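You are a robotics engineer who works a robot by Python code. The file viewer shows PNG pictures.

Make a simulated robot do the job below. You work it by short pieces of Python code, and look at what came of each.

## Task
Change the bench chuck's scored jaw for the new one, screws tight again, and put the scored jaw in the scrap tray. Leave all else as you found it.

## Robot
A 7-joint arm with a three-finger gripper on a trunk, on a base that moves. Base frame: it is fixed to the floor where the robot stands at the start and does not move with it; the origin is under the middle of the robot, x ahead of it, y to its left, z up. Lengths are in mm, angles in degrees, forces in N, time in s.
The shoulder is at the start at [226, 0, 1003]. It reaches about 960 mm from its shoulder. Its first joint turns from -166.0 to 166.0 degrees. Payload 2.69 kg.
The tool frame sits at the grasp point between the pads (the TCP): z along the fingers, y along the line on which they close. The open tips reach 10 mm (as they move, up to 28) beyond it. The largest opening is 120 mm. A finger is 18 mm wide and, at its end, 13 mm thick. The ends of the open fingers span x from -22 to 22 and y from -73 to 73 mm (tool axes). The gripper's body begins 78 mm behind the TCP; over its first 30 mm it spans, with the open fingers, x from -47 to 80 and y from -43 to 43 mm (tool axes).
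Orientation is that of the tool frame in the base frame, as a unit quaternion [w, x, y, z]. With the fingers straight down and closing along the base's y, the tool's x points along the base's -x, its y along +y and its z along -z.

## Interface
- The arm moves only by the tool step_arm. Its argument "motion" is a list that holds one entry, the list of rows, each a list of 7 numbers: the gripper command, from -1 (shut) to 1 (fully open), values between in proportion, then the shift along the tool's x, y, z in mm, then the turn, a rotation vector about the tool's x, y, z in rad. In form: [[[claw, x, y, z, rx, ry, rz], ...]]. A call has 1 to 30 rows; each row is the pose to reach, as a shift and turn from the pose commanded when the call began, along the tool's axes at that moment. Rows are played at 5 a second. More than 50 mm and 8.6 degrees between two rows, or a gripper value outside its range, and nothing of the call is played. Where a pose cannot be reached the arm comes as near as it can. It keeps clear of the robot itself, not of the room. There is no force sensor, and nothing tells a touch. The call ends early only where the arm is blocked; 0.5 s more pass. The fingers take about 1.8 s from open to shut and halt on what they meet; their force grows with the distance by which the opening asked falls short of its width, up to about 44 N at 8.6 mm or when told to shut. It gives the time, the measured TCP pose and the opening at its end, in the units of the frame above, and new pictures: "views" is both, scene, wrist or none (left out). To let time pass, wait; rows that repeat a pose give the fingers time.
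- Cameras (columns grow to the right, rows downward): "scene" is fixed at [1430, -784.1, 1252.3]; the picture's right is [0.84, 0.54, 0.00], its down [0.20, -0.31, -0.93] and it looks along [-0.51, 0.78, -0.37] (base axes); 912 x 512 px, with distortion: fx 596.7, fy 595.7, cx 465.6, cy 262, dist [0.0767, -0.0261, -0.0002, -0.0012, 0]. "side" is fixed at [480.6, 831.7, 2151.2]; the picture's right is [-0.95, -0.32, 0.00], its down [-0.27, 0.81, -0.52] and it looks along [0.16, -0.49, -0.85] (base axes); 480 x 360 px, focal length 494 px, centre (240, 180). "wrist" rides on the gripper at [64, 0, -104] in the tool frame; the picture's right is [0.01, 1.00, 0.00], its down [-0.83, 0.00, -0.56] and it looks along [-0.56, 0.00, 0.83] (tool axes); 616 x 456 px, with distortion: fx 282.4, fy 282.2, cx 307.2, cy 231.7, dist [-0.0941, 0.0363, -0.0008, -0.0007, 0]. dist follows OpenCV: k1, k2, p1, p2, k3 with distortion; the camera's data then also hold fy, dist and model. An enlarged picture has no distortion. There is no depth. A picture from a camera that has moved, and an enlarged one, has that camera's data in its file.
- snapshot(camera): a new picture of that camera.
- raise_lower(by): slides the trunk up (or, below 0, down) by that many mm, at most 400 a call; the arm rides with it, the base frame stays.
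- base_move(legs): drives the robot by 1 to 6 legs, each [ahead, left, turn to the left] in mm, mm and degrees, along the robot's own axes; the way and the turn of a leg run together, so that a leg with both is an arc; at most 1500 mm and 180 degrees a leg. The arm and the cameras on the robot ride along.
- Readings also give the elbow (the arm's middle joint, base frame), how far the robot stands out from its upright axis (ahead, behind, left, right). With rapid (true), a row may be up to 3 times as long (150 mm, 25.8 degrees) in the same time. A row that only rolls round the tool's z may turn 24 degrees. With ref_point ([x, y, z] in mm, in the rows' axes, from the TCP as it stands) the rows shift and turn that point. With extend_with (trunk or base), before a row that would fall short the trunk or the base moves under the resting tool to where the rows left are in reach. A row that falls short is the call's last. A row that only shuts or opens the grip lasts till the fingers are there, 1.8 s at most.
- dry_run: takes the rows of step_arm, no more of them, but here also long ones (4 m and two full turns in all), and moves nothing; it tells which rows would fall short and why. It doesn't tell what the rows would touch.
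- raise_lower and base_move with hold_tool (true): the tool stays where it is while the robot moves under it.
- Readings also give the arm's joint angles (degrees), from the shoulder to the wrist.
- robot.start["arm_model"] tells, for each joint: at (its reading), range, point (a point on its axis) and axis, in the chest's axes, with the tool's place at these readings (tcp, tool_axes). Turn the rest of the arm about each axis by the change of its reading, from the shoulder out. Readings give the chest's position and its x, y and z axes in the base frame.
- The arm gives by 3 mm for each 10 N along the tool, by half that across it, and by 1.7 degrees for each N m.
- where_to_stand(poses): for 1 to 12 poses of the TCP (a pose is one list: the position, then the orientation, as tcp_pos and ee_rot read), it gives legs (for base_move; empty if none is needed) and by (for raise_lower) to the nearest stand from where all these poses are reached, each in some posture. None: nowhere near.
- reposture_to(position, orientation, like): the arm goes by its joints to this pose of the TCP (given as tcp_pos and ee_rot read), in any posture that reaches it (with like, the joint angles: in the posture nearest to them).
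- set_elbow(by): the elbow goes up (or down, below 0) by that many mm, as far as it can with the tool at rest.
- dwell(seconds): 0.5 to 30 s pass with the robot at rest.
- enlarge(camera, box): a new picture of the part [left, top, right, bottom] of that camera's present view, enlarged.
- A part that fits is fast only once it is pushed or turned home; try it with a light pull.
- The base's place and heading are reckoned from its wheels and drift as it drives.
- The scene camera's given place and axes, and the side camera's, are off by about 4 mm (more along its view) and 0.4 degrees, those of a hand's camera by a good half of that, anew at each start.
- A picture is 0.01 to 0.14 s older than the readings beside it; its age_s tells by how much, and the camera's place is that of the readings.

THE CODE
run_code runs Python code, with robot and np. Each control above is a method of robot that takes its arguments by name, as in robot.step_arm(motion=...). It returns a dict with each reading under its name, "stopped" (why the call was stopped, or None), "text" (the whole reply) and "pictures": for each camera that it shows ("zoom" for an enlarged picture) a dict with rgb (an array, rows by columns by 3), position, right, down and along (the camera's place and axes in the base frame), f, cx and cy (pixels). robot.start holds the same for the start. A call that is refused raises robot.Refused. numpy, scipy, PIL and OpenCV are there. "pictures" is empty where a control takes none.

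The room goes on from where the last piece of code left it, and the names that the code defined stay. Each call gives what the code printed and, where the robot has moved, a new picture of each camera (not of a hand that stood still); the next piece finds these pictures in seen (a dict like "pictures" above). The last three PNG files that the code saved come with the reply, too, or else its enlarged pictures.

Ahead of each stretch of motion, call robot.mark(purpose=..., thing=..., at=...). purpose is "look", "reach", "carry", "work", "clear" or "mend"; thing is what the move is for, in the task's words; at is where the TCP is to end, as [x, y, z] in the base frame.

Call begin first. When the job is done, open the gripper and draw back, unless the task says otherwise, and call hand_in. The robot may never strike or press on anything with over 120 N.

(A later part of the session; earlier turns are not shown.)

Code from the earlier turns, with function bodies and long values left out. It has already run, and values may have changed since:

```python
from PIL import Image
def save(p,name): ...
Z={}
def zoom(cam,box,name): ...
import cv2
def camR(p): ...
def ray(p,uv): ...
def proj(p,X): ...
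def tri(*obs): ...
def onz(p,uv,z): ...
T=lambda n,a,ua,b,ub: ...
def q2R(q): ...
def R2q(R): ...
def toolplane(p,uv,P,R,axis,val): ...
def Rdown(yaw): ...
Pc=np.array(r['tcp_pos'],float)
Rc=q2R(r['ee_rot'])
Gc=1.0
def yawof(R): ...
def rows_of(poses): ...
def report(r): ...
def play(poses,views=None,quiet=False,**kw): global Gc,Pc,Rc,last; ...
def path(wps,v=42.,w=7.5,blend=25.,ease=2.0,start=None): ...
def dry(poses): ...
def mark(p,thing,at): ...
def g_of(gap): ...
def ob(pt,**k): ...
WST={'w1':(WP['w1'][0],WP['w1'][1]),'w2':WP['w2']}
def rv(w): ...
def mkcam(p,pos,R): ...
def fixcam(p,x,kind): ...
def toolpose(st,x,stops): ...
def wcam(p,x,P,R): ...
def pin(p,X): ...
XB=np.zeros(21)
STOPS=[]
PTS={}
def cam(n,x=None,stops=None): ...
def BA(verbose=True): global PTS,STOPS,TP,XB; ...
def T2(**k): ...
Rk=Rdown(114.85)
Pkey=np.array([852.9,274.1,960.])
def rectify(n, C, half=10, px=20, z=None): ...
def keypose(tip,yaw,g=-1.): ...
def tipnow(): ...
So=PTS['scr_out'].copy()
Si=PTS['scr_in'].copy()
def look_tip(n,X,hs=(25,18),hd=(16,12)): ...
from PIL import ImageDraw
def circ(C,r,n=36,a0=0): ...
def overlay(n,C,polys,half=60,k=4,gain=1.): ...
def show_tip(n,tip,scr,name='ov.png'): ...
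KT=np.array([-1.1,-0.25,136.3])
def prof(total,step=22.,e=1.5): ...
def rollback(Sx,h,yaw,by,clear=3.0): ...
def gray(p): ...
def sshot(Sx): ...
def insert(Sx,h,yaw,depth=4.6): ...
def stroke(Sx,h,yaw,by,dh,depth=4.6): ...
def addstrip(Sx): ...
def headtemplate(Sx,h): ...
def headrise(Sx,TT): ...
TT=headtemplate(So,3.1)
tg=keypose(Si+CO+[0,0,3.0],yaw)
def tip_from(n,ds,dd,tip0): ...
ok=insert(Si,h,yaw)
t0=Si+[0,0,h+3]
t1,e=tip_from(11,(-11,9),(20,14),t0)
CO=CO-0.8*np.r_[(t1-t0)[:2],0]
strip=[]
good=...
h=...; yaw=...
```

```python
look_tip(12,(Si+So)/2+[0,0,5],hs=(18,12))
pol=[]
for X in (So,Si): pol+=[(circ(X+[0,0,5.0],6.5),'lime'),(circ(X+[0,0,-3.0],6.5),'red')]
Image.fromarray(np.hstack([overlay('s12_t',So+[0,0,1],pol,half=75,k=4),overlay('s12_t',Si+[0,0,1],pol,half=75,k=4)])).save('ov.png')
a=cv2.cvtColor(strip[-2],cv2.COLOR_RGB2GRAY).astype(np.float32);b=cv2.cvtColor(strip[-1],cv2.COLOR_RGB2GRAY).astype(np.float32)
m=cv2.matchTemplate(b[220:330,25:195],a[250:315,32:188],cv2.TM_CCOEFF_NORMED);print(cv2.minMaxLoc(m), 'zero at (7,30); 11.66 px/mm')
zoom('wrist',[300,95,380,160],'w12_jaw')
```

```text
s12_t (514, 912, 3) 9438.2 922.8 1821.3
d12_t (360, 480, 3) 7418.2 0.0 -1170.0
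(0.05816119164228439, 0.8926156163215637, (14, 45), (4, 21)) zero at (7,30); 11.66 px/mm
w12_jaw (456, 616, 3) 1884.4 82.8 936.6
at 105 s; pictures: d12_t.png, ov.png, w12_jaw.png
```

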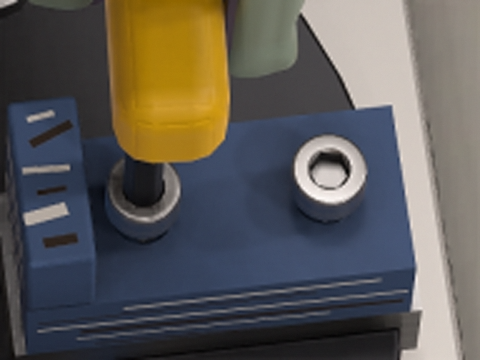

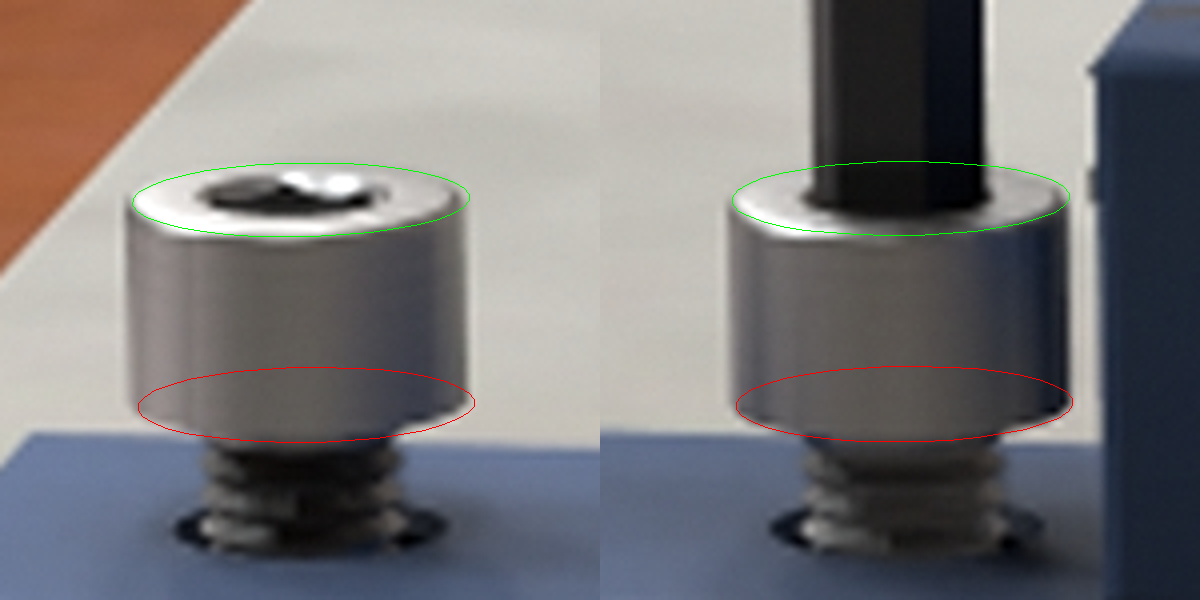

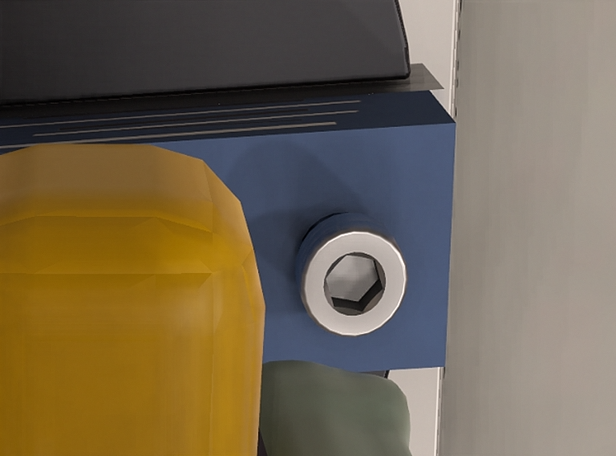

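```python
Hh=PTS['hold'].copy();CO_in=CO.copy()
tg=keypose(Hh+[0,0,6],114.85)
mark('carry','hex key',Pkey)
a=keypose(Si+CO+[0,0,10],yaw-2);b=keypose(Si+CO+[0,0,32],yaw-6)
c=keypose([770,315,962],180);d=keypose(Hh+[0,0,50],120)
pp=path([a+(9,),b+(20,),c,d,tg+(22,)],w=8.5,blend=20)
print(len(pp),[ (p[0]+p[1]@KT).round().tolist() for p in pp])
r=play(pp)
look_tip(13,Hh,hs=(20,16))
pol=[(circ(Hh,4.6),'lime'),(circ(tipnow(),3.4,6,yawof(Rc)+30),'red')]
Image.fromarray(np.hstack([overlay('s13_t',Hh,pol,half=80,k=3,gain=1.5),overlay('d13_t',Hh,pol,half=80,k=3,gain=1.8)])).save('ov.png')
```

```text
26 [[608.0, 391.0, 930.0], [608.0, 391.0, 937.0], [609.0, 390.0, 955.0], [619.0, 386.0, 960.0], [632.0, 380.0, 960.0], [645.0, 374.0, 960.0], [658.0, 368.0, 960.0], [671.0, 362.0, 960.0], [683.0, 356.0, 961.0], [696.0, 350.0, 961.0], [709.0, 344.0, 961.0], [722.0, 338.0, 961.0], [735.0, 332.0, 961.0], [747.0, 326.0, 962.0], [760.0, 320.0, 961.0], [772.0, 314.0, 960.0], [784.0, 308.0, 957.0], [795.0, 302.0, 952.0], [807.0, 296.0, 948.0], [818.0, 291.0, 943.0], [830.0, 285.0, 939.0], [841.0, 279.0, 934.0], [849.0, 275.0, 927.0], [853.0, 273.0, 907.0], [853.0, 273.0, 891.0], [853.0, 273.0, 885.0]]
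t 110.6 tcp [ 852.8  273.9 1021.2] err [-0.1  -0.43 -0.6 ] roterr [ 0.19 -0.12 -0.1 ] yaw 114.8 gap 17.3 q [15.3, 115.5, -79.2, 83.6, -65.3, 102.4, -17.3] stop None
s13_t (514, 912, 3) 9438.2 -198.6 1032.6
d13_t (360, 480, 3) 7418.2 1140.0 -345.0
at 111 s; pictures: scene, wrist, side, s13_t.png, d13_t.png, ov.png
```

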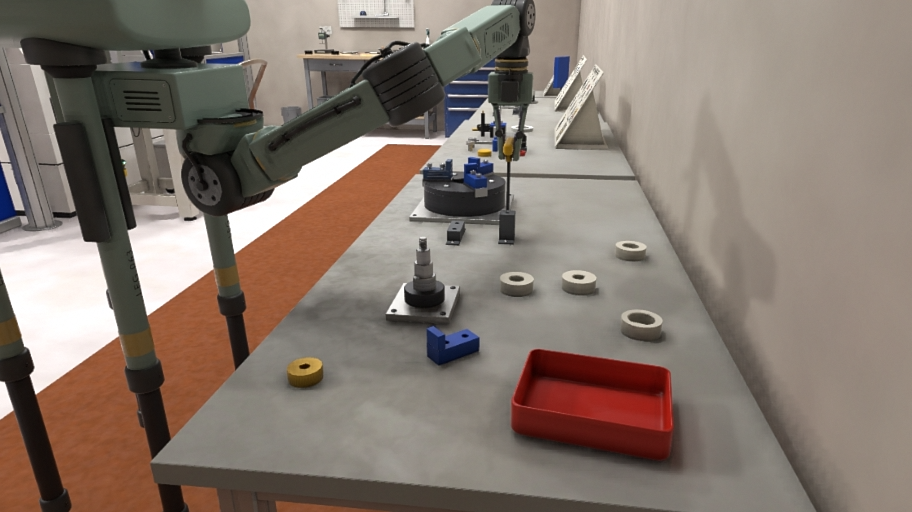

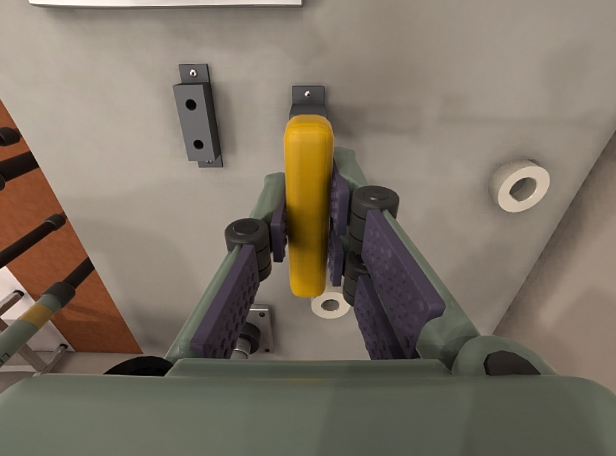

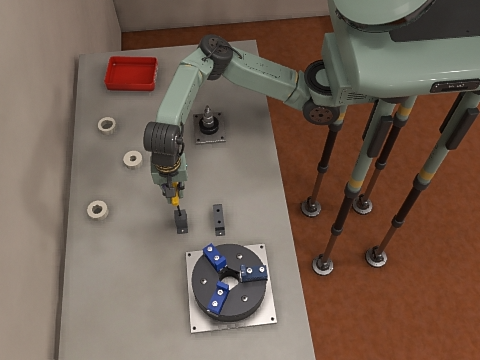

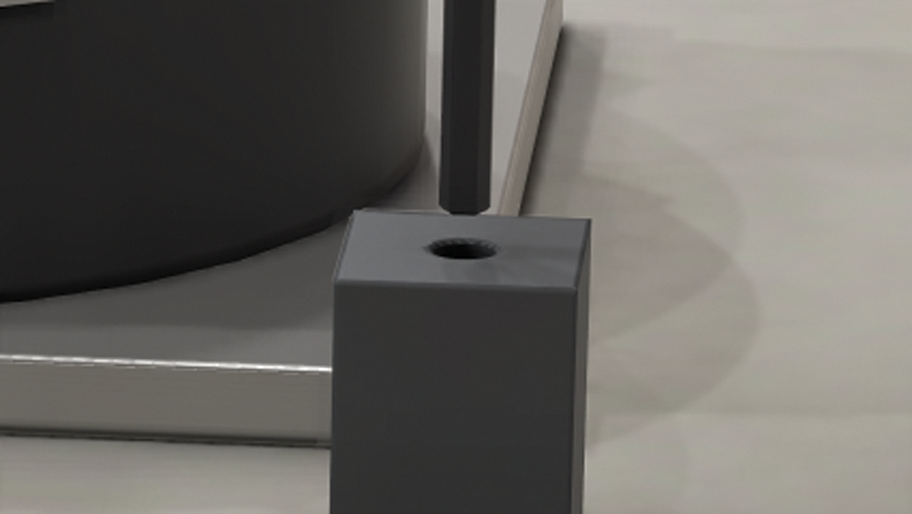

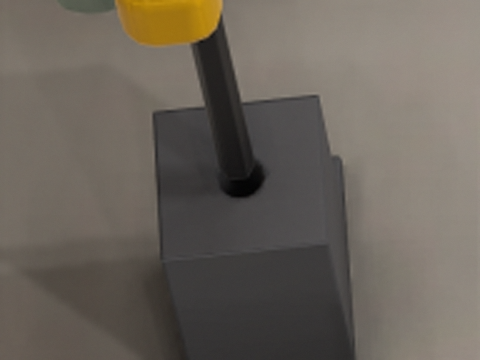

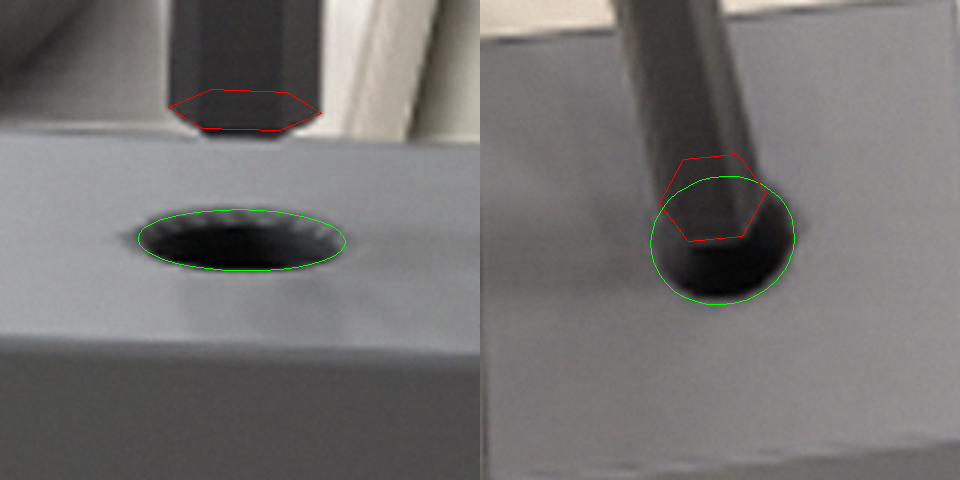

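```python
JU=(Si-So);JU[2]=0;print(np.linalg.norm(JU),np.degrees(np.arctan2(JU[1],JU[0])));JU/=np.linalg.norm(JU);JV=np.array([-JU[1],JU[0],0])
def jf(X): d=np.array(X)-Si;return np.array([d@JU,d@JV,X[2]])
print('c1',jf(PTS['old_c1']),'c2',jf(PTS['old_c2']))
def rect2(n,C,ax,hx=40,hy=25,px=12,grid=True,gain=1.):
    c=cam(n) if isinstance(n,str) else n;ay=np.array([-ax[1],ax[0],0])
    gx=(np.arange(int(2*hx*px))+.5)/px-hx;gy=(np.arange(int(2*hy*px))+.5)/px-hy
    X=np.array(C)+gx[None,:,None]*ax-gy[:,None,None]*ay
    cc=(X-c['position'])@np.array([c['right'],c['down'],c['along']]).T
    u=c['f']*cc[...,0]/cc[...,2]+c['cx'];v=c['f']*cc[...,1]/cc[...,2]+c['cy']
    im=cv2.remap(np.asarray(c['rgb']),u.astype(np.float32),v.astype(np.float32),cv2.INTER_CUBIC)
    im=Image.fromarray(np.clip(im*float(gain),0,255).astype(np.uint8));d=ImageDraw.Draw(im)
    if grid:
        for a in range(-int(hx)//5*5,int(hx)+1,5):
            for b in range(-int(hy)//5*5,int(hy)+1,5):
                x,y=(a+hx)*px,(hy-b)*px;col='red' if a==0 or b==0 else 'yellow';d.line([(x-2,y),(x+2,y)],fill=col);d.line([(x,y-2),(x,y+2)],fill=col)
    return np.asarray(im)
zt=PTS['old_c1'][2];print(zt)
Image.fromarray(np.vstack([np.hstack([rect2(n,[Si[0],Si[1],z],JU,25,20) for n in ['w4_jaw','w5_jaw']]) for z in (zt,zt+22)])).save('rect.png')
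NU=PTS['new_h_in']-PTS['new_h_out'];NU[2]=0;print(np.linalg.norm(NU),np.degrees(np.arctan2(NU[1],NU[0])));NU/=np.linalg.norm(NU)
Image.fromarray(rect2('w1_new',PTS['new_h_in'],NU,50,25,10,gain=1.6)).save('rect2.png')
```

```text
32.031184153137175 24.838334633640695
c1 [-46.11 -14.86 919.72] c2 [-45.76  14.51 919.45]
919.7181162899712
31.793297185733312 -112.27928099076586
at 111 s; pictures: rect.png, rect2.png
```

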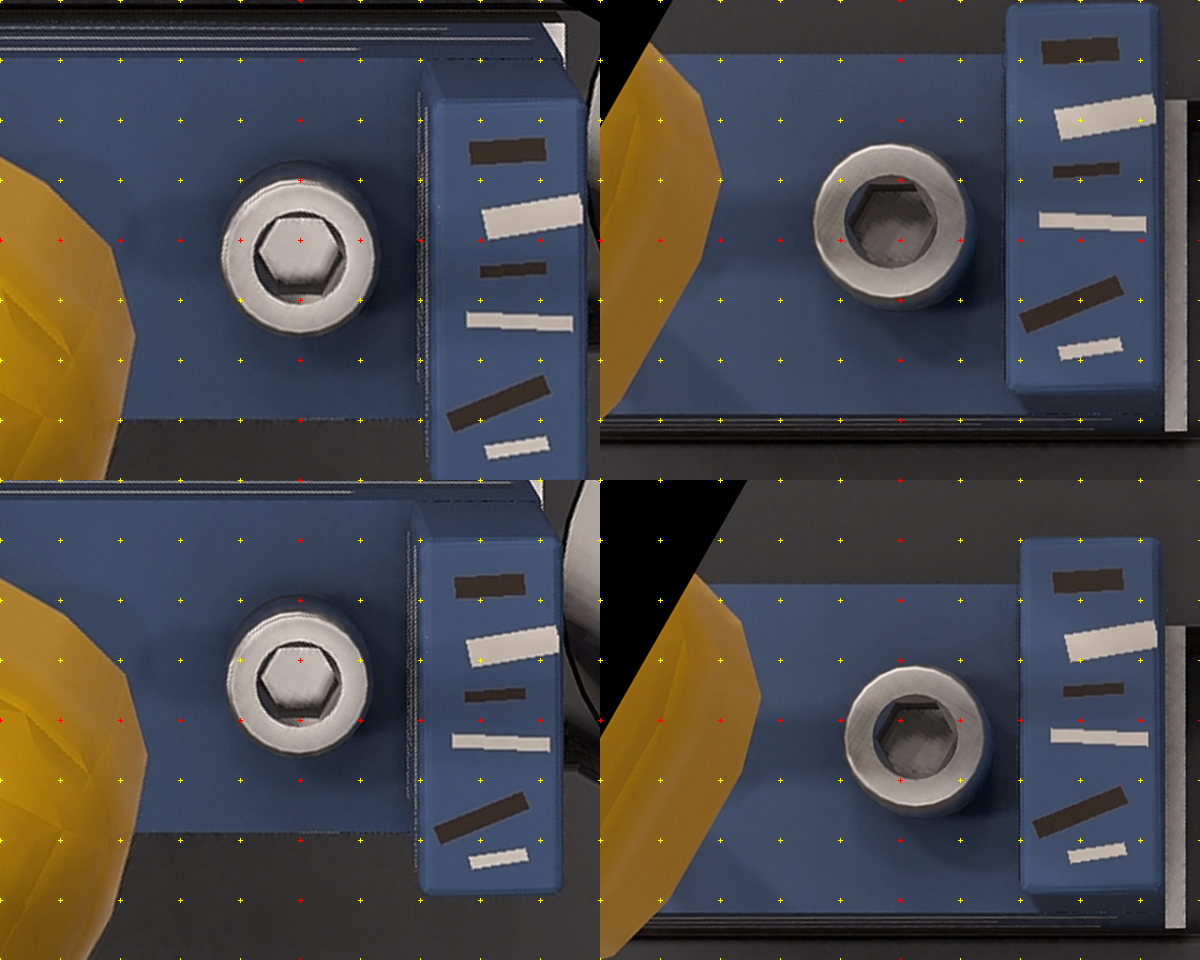

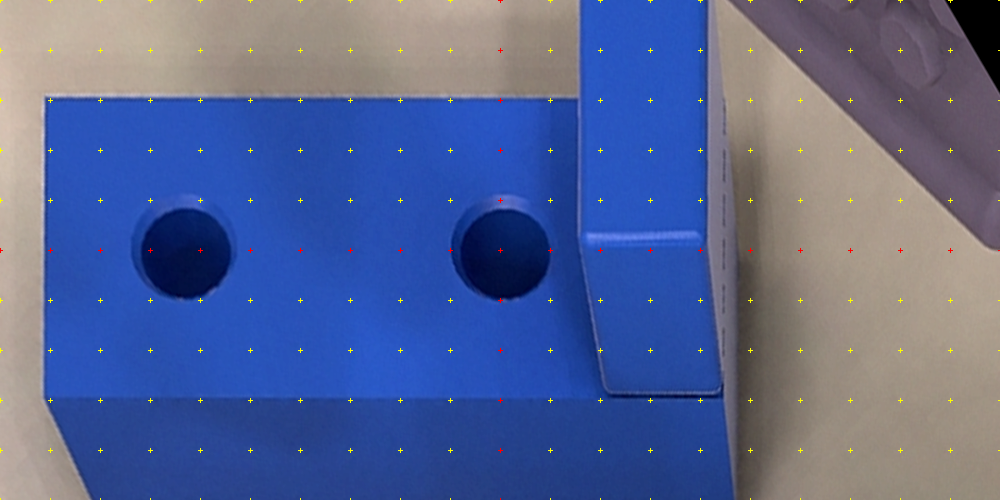

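```python
P3,R3=toolpose('w3',XB,STOPS)
print('single tip',toolplane(cam('s3_hand'),(405,326),P3,R3,0,-8),'double tip',toolplane(cam('s3_hand'),(495,339),P3,R3,0,-21),toolplane(cam('s3_shaft'),(530,83),P3,R3,0,-22),toolplane(cam('s3_shaft'),(385,52),P3,R3,0,-9))
P2,R2=toolpose('w2',XB,STOPS)
print('gap56',toolplane(cam('s2_hand'),(343,166),P2,R2,0,-9),toolplane(cam('s2_hand'),(526,178),P2,R2,0,-22))
mark('carry','hex key',Pkey)
Pkey2=keypose(Hh,114.85)[0];Pkey2[2]=960.2
r=play(path([(Pkey2,Rk,-1)],v=20,ease=1.5))
Rs=Rdown(-3.2)
Pso=np.array([So[0],So[1],So[2]+5+27+18])
mark('clear','hex key',Pkey2+[0,0,55])
r=play([(Pkey2,Rk,g_of(36))])
pp=path([(Pkey2+[0,0,62],Rk,g_of(36),25),(np.array([760,310,1022.]),Rdown(80),g_of(32)),(Pso+[0,0,25],Rdown(2),g_of(28)),(Pso,Rs,g_of(28),20)],w=8.5,blend=22)
print(len(pp),[p[0].round().tolist() for p in pp])
mark('reach','outer jaw screw',Pso)
r=play(pp,views='both');WST['w14']=(Pc.copy(),Rc.copy())
zoom('wrist',[240,100,380,240],'w14_s')
look_tip(14,So+[0,0,18],hs=(28,22))
```

```text
single tip [ -8.   -15.06  28.59] double tip [-21.    16.29  28.63] [-22.    10.67  28.05] [-9.   -8.99 28.02]
gap56 [ -9.   -29.33  28.17] [-22.    30.82  27.91]
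t 111.9 tcp [853.3 275.5 959.2] err [ 0.4   1.17 -1.  ] roterr [ 0.1  -0.06 -0.1 ] yaw 114.7 gap 17.3 q [16.8, 111.2, -82.6, 89.6, -68.7, 97.1, -15.2] stop None
t 112.7 tcp [853.4 275.5 959.1] err [ 0.5   1.17 -1.1 ] roterr [ 0.1  -0.06 -0.1 ] yaw 114.7 gap 36.3 q [16.8, 111.2, -82.5, 89.6, -68.7, 97.1, -15.2] stop None
19 [[853.0, 274.0, 966.0], [853.0, 274.0, 985.0], [852.0, 275.0, 1009.0], [838.0, 280.0, 1022.0], [816.0, 288.0, 1022.0], [794.0, 297.0, 1022.0], [771.0, 306.0, 1022.0], [751.0, 313.0, 1021.0], [731.0, 321.0, 1019.0], [712.0, 328.0, 1017.0], [692.0, 335.0, 1015.0], [673.0, 342.0, 1013.0], [653.0, 350.0, 1010.0], [634.0, 357.0, 1008.0], [614.0, 364.0, 1006.0], [595.0, 371.0, 1004.0], [580.0, 377.0, 997.0], [578.0, 377.0, 982.0], [578.0, 377.0, 977.0]]
t 117.1 tcp [577.7 379.1 975.8] err [-0.62  1.67 -1.6 ] roterr [-0.12 -0.11  0.11] yaw 356.9 gap 28.6 q [-16.9, 113.4, -83.4, 85.7, -67.0, 97.9, 132.6] stop None
w14_s (456, 616, 3) 897.1 298.4 428.9
s14_t (514, 912, 3) 6991.3 883.1 1473.8
d14_t (360, 480, 3) 7418.2 -90.0 -1125.0
at 117 s; pictures: scene, wrist, side, w14_s.png, s14_t.png, d14_t.png
```

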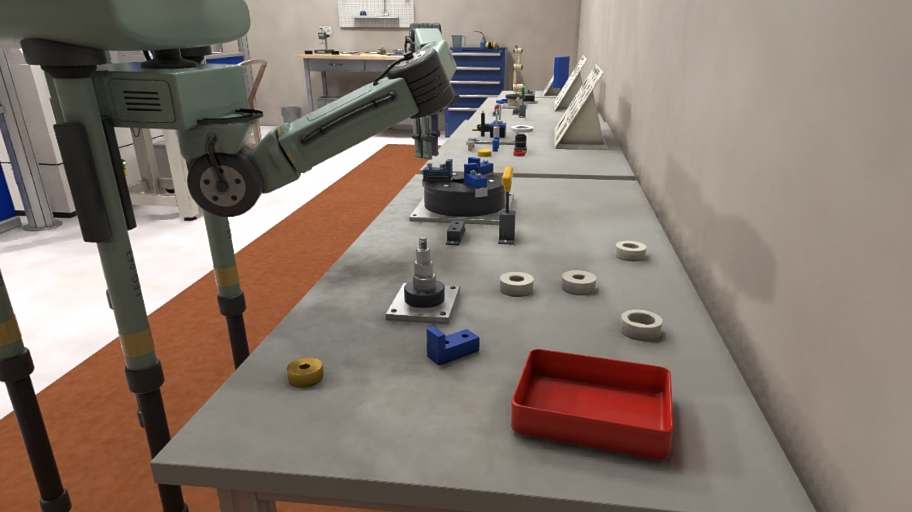

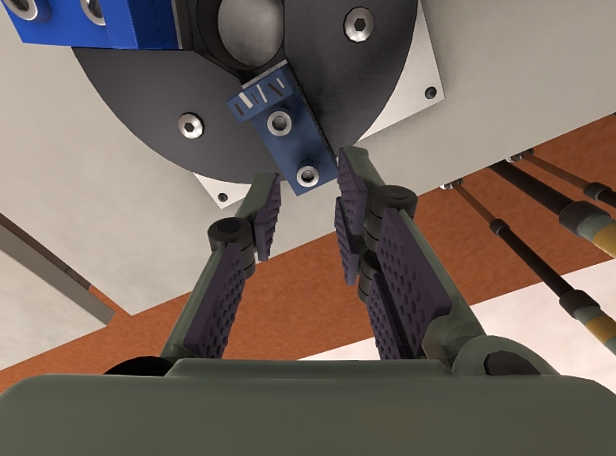

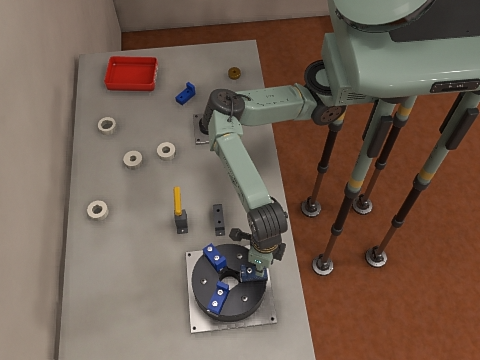

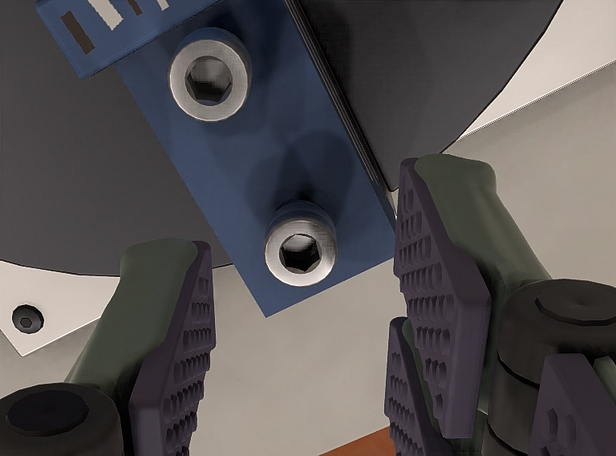

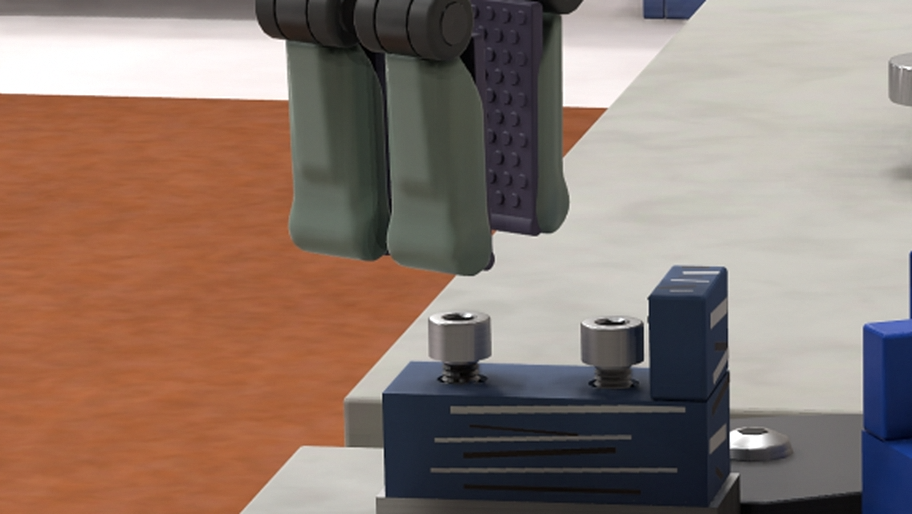

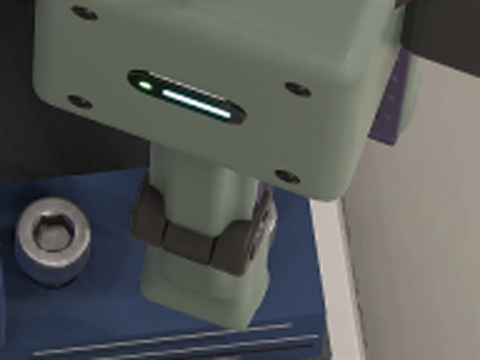

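```python
c=cam('w14_s')
for uv in [(208,244),(215,345),(402,161),(395,272),(392,321)]: print(uv,toolplane(c,uv,Pc,Rc,2,27))
for uv in [(300.5,254),(208,81)]:
    X=onz(c,uv,So[2]+5);print(X,jf(X),Rc.T@(X-Pc))
print('corner',jf(onz(c,(267,317),zt)),jf(PTS['old_c2']))
pol=[]
for x0,x1,y in [(-9,9,-14.3),(4,22,14.3),(-22,-4,14.3)]:
    s=np.sign(y);pol.append(([Pc+Rc@np.array(p) for p in [(x0,y,28),(x1,y,28),(x1,y+13*s,28),(x0,y+13*s,28),(x0,y,28)]],'red'))
Image.fromarray(overlay('s14_t',Pc+Rc@[0,0,35],pol,half=160,k=3,gain=1.3)).save('ov.png')
Image.fromarray(overlay('w14_s',Pc+Rc@[5,0,28],pol,half=200,k=2,gain=1.5)).save('ov2.png')
```

```text
(208, 244) [  8.33 -13.92  27.  ]
(215, 345) [ -9.29 -13.69  27.  ]
(402, 161) [21.31 15.06 27.  ]
(395, 272) [ 3.86 15.15 27.  ]
(392, 321) [-4.69 15.21 27.  ]
[577.5  377.16 932.4 ] [-32.88   0.1  932.4 ] [-0.8   0.31 45.  ]
[607.35 390.31 932.4 ] [ -0.27  -0.51 932.4 ] [ 28.27 -14.48  45.  ]
corner [-46.33  14.78 919.72] [-45.76  14.51 919.45]
at 117 s; pictures: ov.png, ov2.png
```

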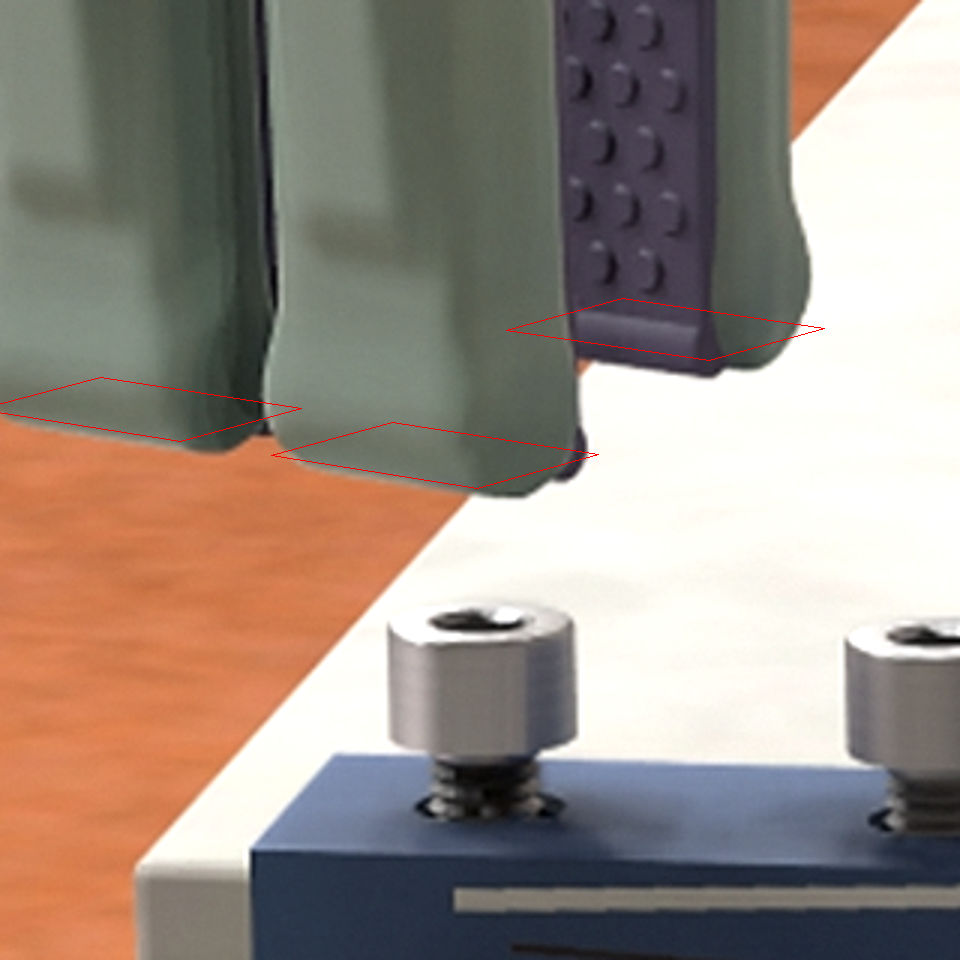

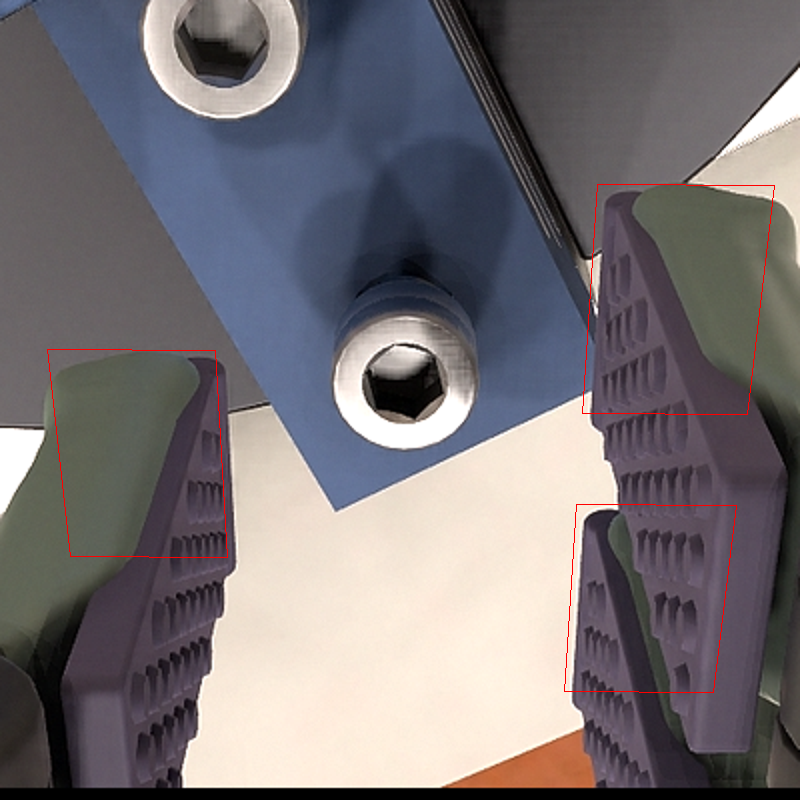

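```python
Pg=Pc+Rc@[0,-0.9,0];Pg[2]=950.4
mark('reach','outer jaw screw',Pg)
r=play(path([(Pg,Rs,g_of(22))],v=14,ease=1.5)+[(Pg,Rs,g_of(7))],views='both');WST['w15']=(Pc.copy(),Rc.copy())
zoom('wrist',[255,115,365,245],'w15_s')
look_tip(15,So+[0,0,8],hs=(28,22))
Image.fromarray(Z['w15_s']['rgb']).save('w15_s.png')
```

```text
t 119.3 tcp [579.9 378.5 950.3] err [ 1.53  0.17 -0.1 ] roterr [-0.12 -0.23  0.11] yaw 356.9 gap 11.4 q [-16.5, 111.7, -85.1, 87.8, -68.5, 95.5, 133.3] stop None
w15_s (456, 616, 3) 971.9 297.7 409.4
s15_t (514, 912, 3) 6991.3 883.1 1427.1
d15_t (360, 480, 3) 7418.2 -90.0 -1155.0
at 119 s; pictures: scene, wrist, side, s15_t.png, d15_t.png, w15_s.png
```

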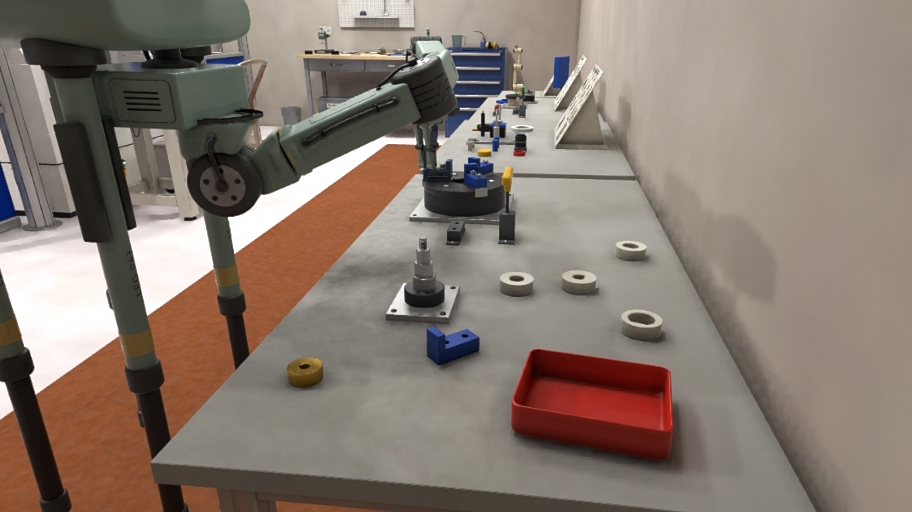

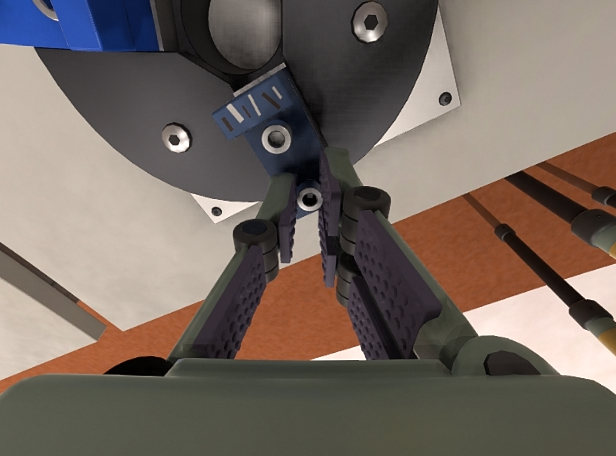

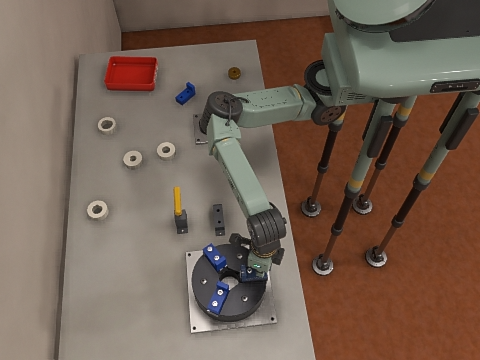

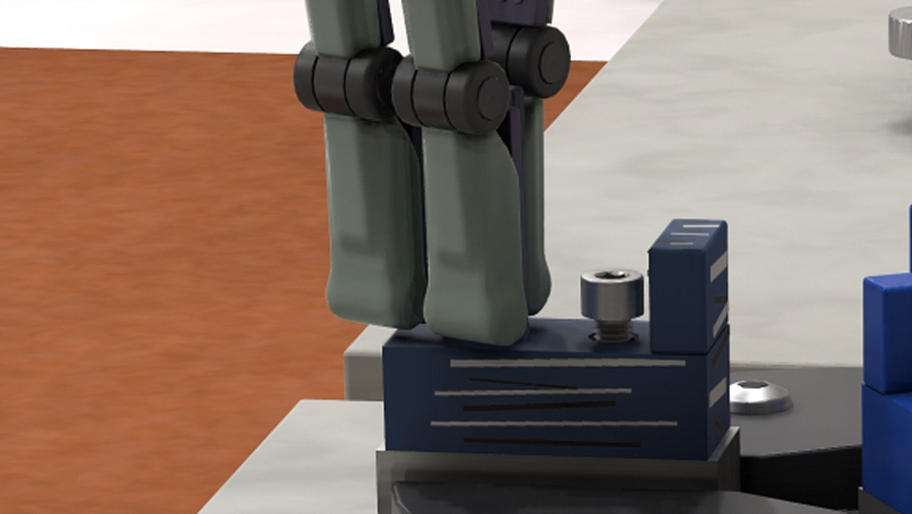

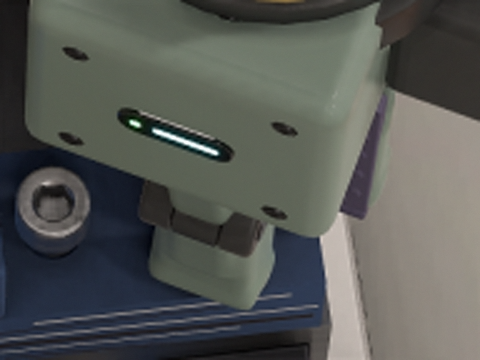

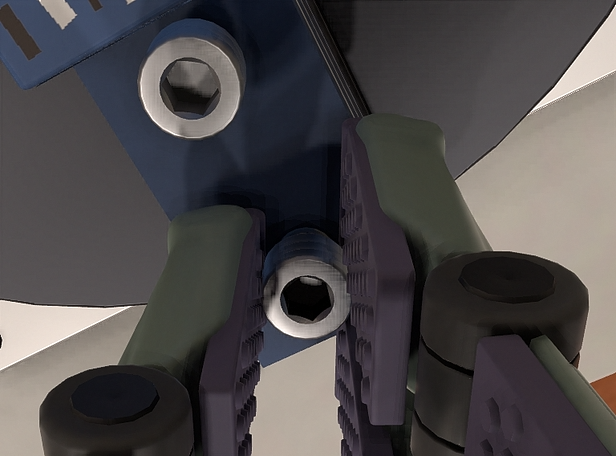

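```python
c=cam('w15_s');Hd=toolplane(c,(306.5,299),Pc,Rc,2,950.4-932.4);print('head',Hd)
SO_T=np.array([Hd[0],Hd[1],18+35.]);Pg_out=Pg.copy()
Rr=Rdown(70);K1=PTS['rack1'].copy();K2=PTS['rack2'].copy()
Pt=K2+[0,0,5]-Rr@SO_T
mark('carry','outer jaw screw',Pt-[0,0,27])
g=Gc
pp=path([(Pg+[0,0,30],Rs,g,11),(Pg+[0,0,56],Rs,g,22),(np.array([700,280,995.]),Rdown(52),g),(Pt+[0,0,35],Rr,g),(Pt,Rr,g,18)],w=8.5,blend=14)
print(len(pp),[(p[0]+p[1]@SO_T).round().tolist() for p in pp])
r=play(pp,views='both');WST['w16']=(Pc.copy(),Rc.copy())
zoom('wrist',[255,115,365,245],'w16_s')
look_tip(16,K2+[0,0,10],hs=(28,22))
Image.fromarray(Z['w16_s']['rgb']).save('w16_s.png')
```

```text
head [-1.21  1.31 18.  ]
17 [[577.0, 377.0, 900.0], [577.0, 377.0, 908.0], [577.0, 377.0, 918.0], [577.0, 377.0, 930.0], [580.0, 375.0, 950.0], [596.0, 362.0, 952.0], [614.0, 347.0, 950.0], [632.0, 333.0, 948.0], [650.0, 318.0, 947.0], [668.0, 304.0, 945.0], [686.0, 289.0, 943.0], [705.0, 275.0, 936.0], [725.0, 260.0, 911.0], [743.0, 246.0, 885.0], [745.0, 244.0, 868.0], [745.0, 244.0, 855.0], [745.0, 244.0, 851.0]]
t 123.0 tcp [743.8 246.9 902.4] err [-0.53  1.06 -1.16] roterr [-0.13  0.19 -0.2 ] yaw 69.8 gap 11.4 q [16.4, 101.7, -77.5, 110.7, -74.3, 97.2, 50.7] stop None
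w16_s (456, 616, 3) 971.9 297.7 409.4
s16_t (514, 912, 3) 6965.5 555.9 759.2
d16_t (360, 480, 3) 7418.2 555.0 -420.0
at 123 s; pictures: scene, wrist, side, s16_t.png, d16_t.png, w16_s.png
```

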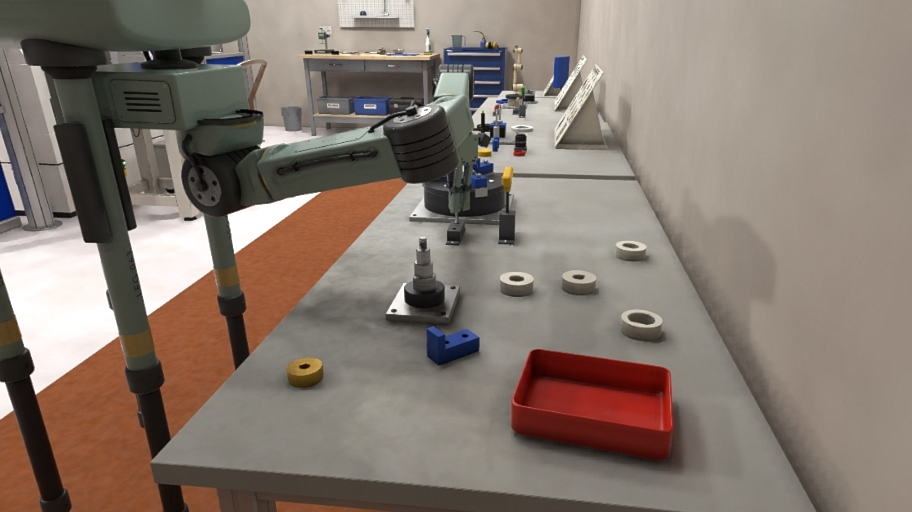

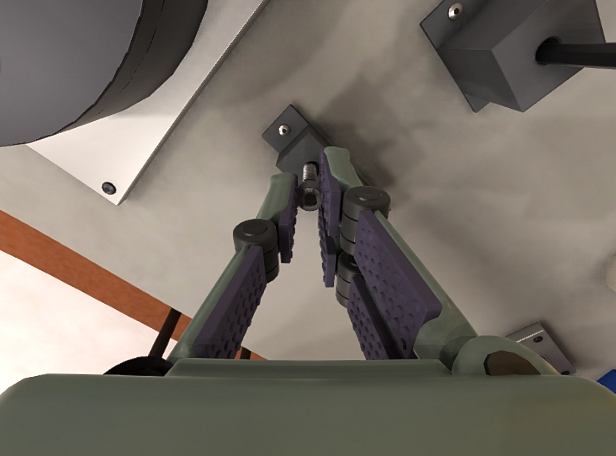

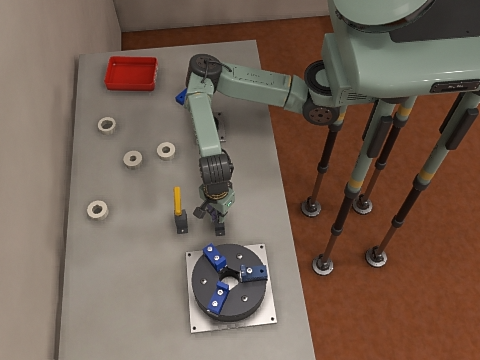

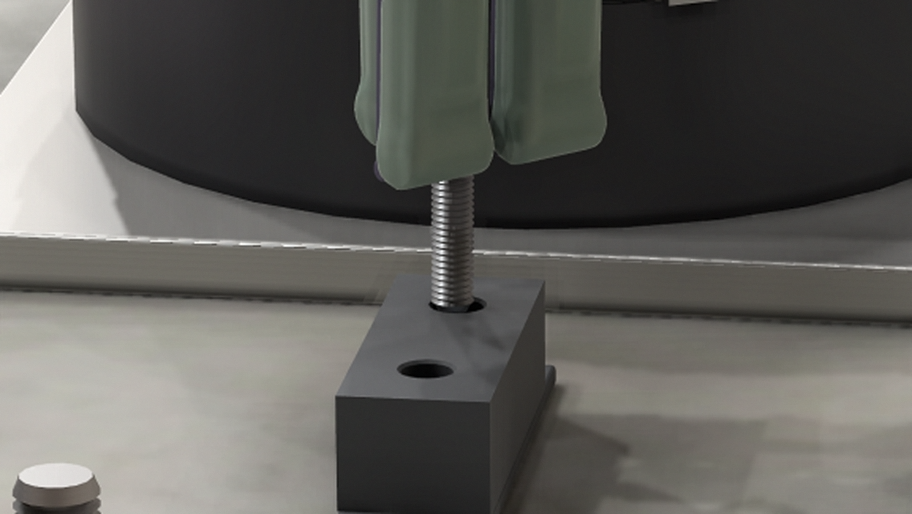

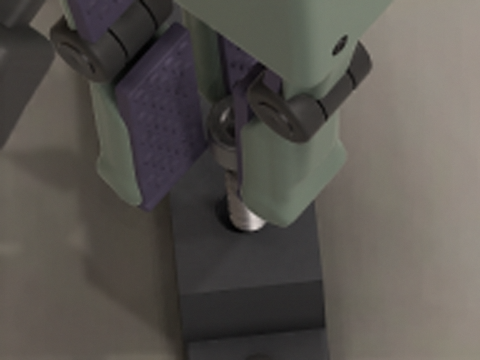

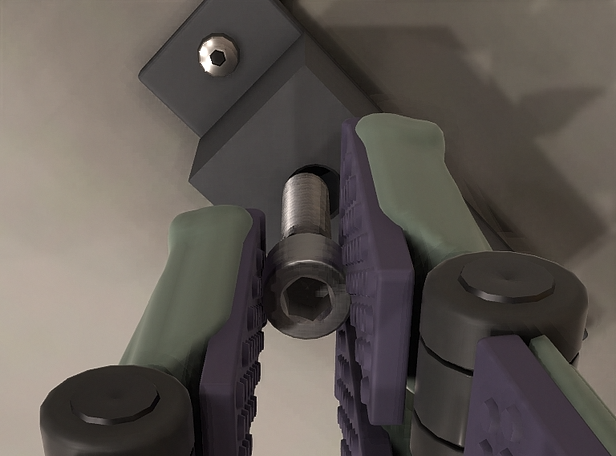

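```python
tp,e=T2(s16_t=(451.5,306),d16_t=(247,214),w16_s=(305.5,193));print(tp,e,tp-K2,Rc.T@(tp-Pc))
pol=[(circ(K2,5.2),'lime'),(circ(tp,3.7),'red')]
Image.fromarray(np.hstack([overlay(n,K2,pol,half=55,k=4,gain=1.7) for n in ['s16_t','d16_t','w16_s']])).save('ov.png')
print('rack_s',onz(cam('w16_s'),(217.5,57),PTS['rack_s'][2])-PTS['rack_s'],'c4',onz(cam('w16_s'),(188.5,181),K2[2])-PTS['rack_c4'])
zoom('scene',[400,150,460,190],'s16_j')
```

```text
[744.46 244.15 844.86] [0.45 0.42 0.53] [-0.69 -0.1  -0.7 ] [-1.54  0.7  58.7 ]
rack_s [ 1.26 -0.43  0.  ] c4 [ 1.18 -0.68  0.17]
s16_j (514, 912, 3) 7673.3 912.3 1439.0
at 123 s; pictures: ov.png, s16_j.png
```

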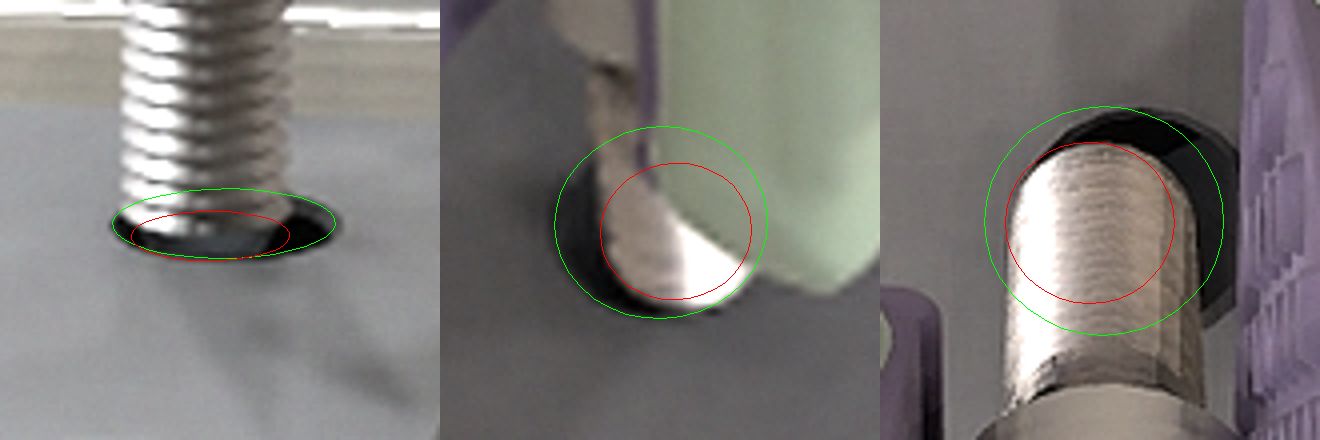

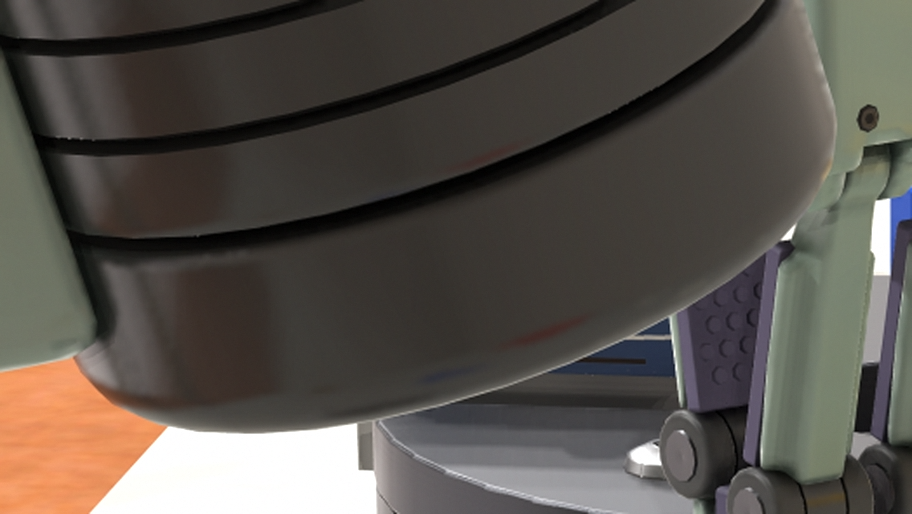

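```python
ims=[]
for n,K in [('w3_rack',K2),('w2_rack',K2),('d_rack',K2)]:
    pol=[(circ(K+[0,0,-d],4.5),col) for d,col in [(14,'red'),(20,'lime')]]
    ims.append(np.vstack([overlay(n,K,[],half=28,k=7,gain=5),overlay(n,K,pol,half=28,k=7,gain=5)]))
Image.fromarray(np.hstack(ims)).save('ov.png');print(last['elbow'])
```

```text
[895.9, -76.9, 1082.7]
at 123 s; pictures: ov.png
```

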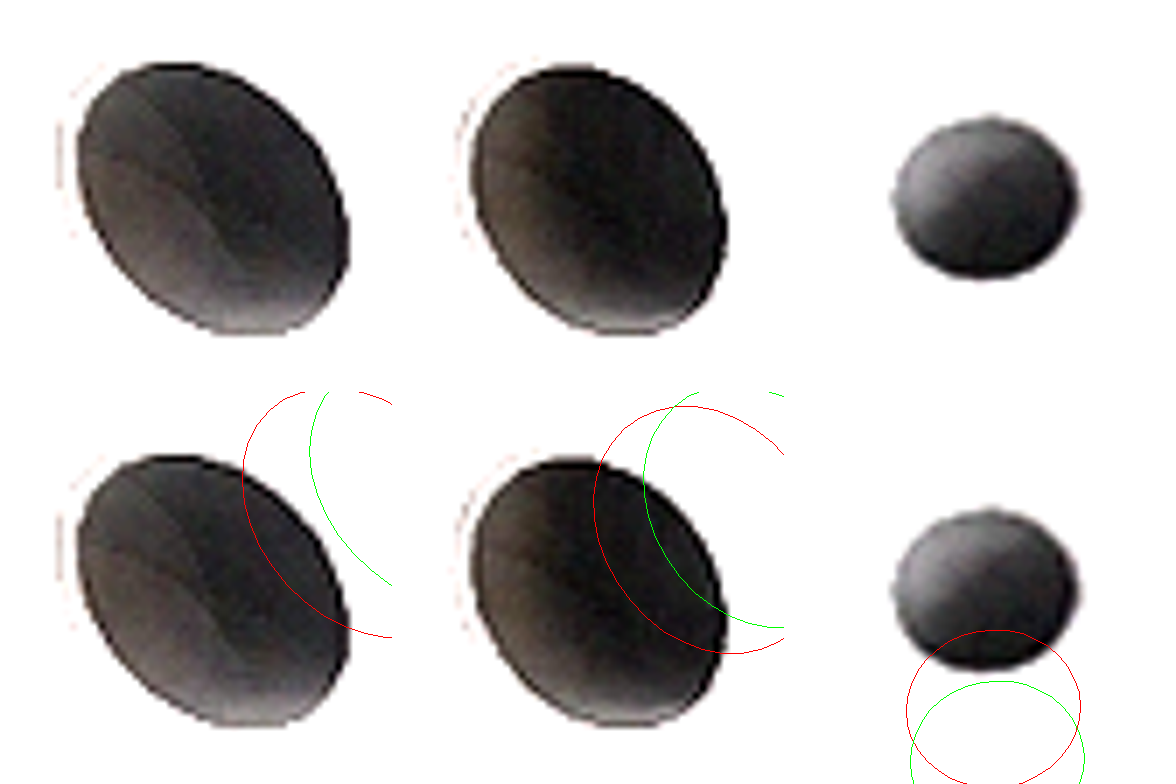

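```python
g=Gc;Pa=Pc+np.array([1.0,-0.2,0])
mark('carry','outer jaw screw',Pa-[0,0,20])
r=play([(Pa-[0,0,0.5],Rr,g)]+path([(Pa-[0,0,20],Rr,g)],v=7,ease=1.5,start=(Pa-[0,0,0.5],Rr,g)))
Prel_out=Pc.copy()
if abs(r['tcp_pos'][2]-Pc[2]+0.8)<3.5:
    mark('clear','outer jaw screw',Pc+[0,0,40])
    r=play([(Pc,Rr,g_of(22))],quiet=True)
    Xi=np.array([607.35,390.31,932.4]);ET=np.array([7.9,0.6,0])
    Pi=Xi-Rs@ET;Pi[2]=975.
    mark('reach','inner jaw screw',Pi)
    pp=path([(Pc+[0,0,45],Rr,g_of(22),22),(np.array([700,290,985.]),Rdown(48),g_of(22)),(Pi+[0,0,15],Rdown(0),g_of(20)),(Pi,Rs,g_of(20),15)],w=8.5,blend=16)
    print(len(pp),[p[0].round().tolist() for p in pp])
    r=play(pp,views='both');WST['w17']=(Pc.copy(),Rc.copy())
    zoom('wrist',[245,95,365,225],'w17_s')
    look_tip(17,Si+[0,0,15],hs=(28,22))
    zoom('scene',[430,200,490,250],'s17_rack')
    Image.fromarray(Z['s17_t']['rgb']).save('s17_t.png');Image.fromarray(Z['w17_s']['rgb']).save('w17_s.png')
```

```text
t 124.5 tcp [746.2 246.1 883. ] err [ 0.87  0.46 -0.56] roterr [-0.13  0.19 -0.2 ] yaw 69.8 gap 11.4 q [16.7, 100.5, -79.4, 111.6, -76.1, 95.8, 50.7] stop None
14 [[745.0, 246.0, 889.0], [745.0, 246.0, 904.0], [744.0, 247.0, 924.0], [732.0, 259.0, 946.0], [715.0, 275.0, 966.0], [699.0, 292.0, 983.0], [683.0, 308.0, 986.0], [666.0, 324.0, 987.0], [650.0, 341.0, 988.0], [633.0, 358.0, 988.0], [616.0, 374.0, 989.0], [601.0, 390.0, 988.0], [599.0, 391.0, 978.0], [599.0, 391.0, 975.0]]
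t 128.4 tcp [599.  391.9 973.3] err [-0.5   0.55 -1.7 ] roterr [0.01 0.23 0.22] yaw 357.0 gap 20.9 q [-16.7, 115.1, -86.9, 82.0, -65.3, 96.1, 127.8] stop None
w17_s (456, 616, 3) 964.9 315.4 478.3
s17_t (514, 912, 3) 7004.3 732.3 1452.7
d17_t (360, 480, 3) 7418.2 90.0 -1155.0
s17_rack (514, 912, 3) 6128.7 513.5 637.2
at 128 s; pictures: scene, wrist, side, s17_rack.png, s17_t.png, w17_s.png
```

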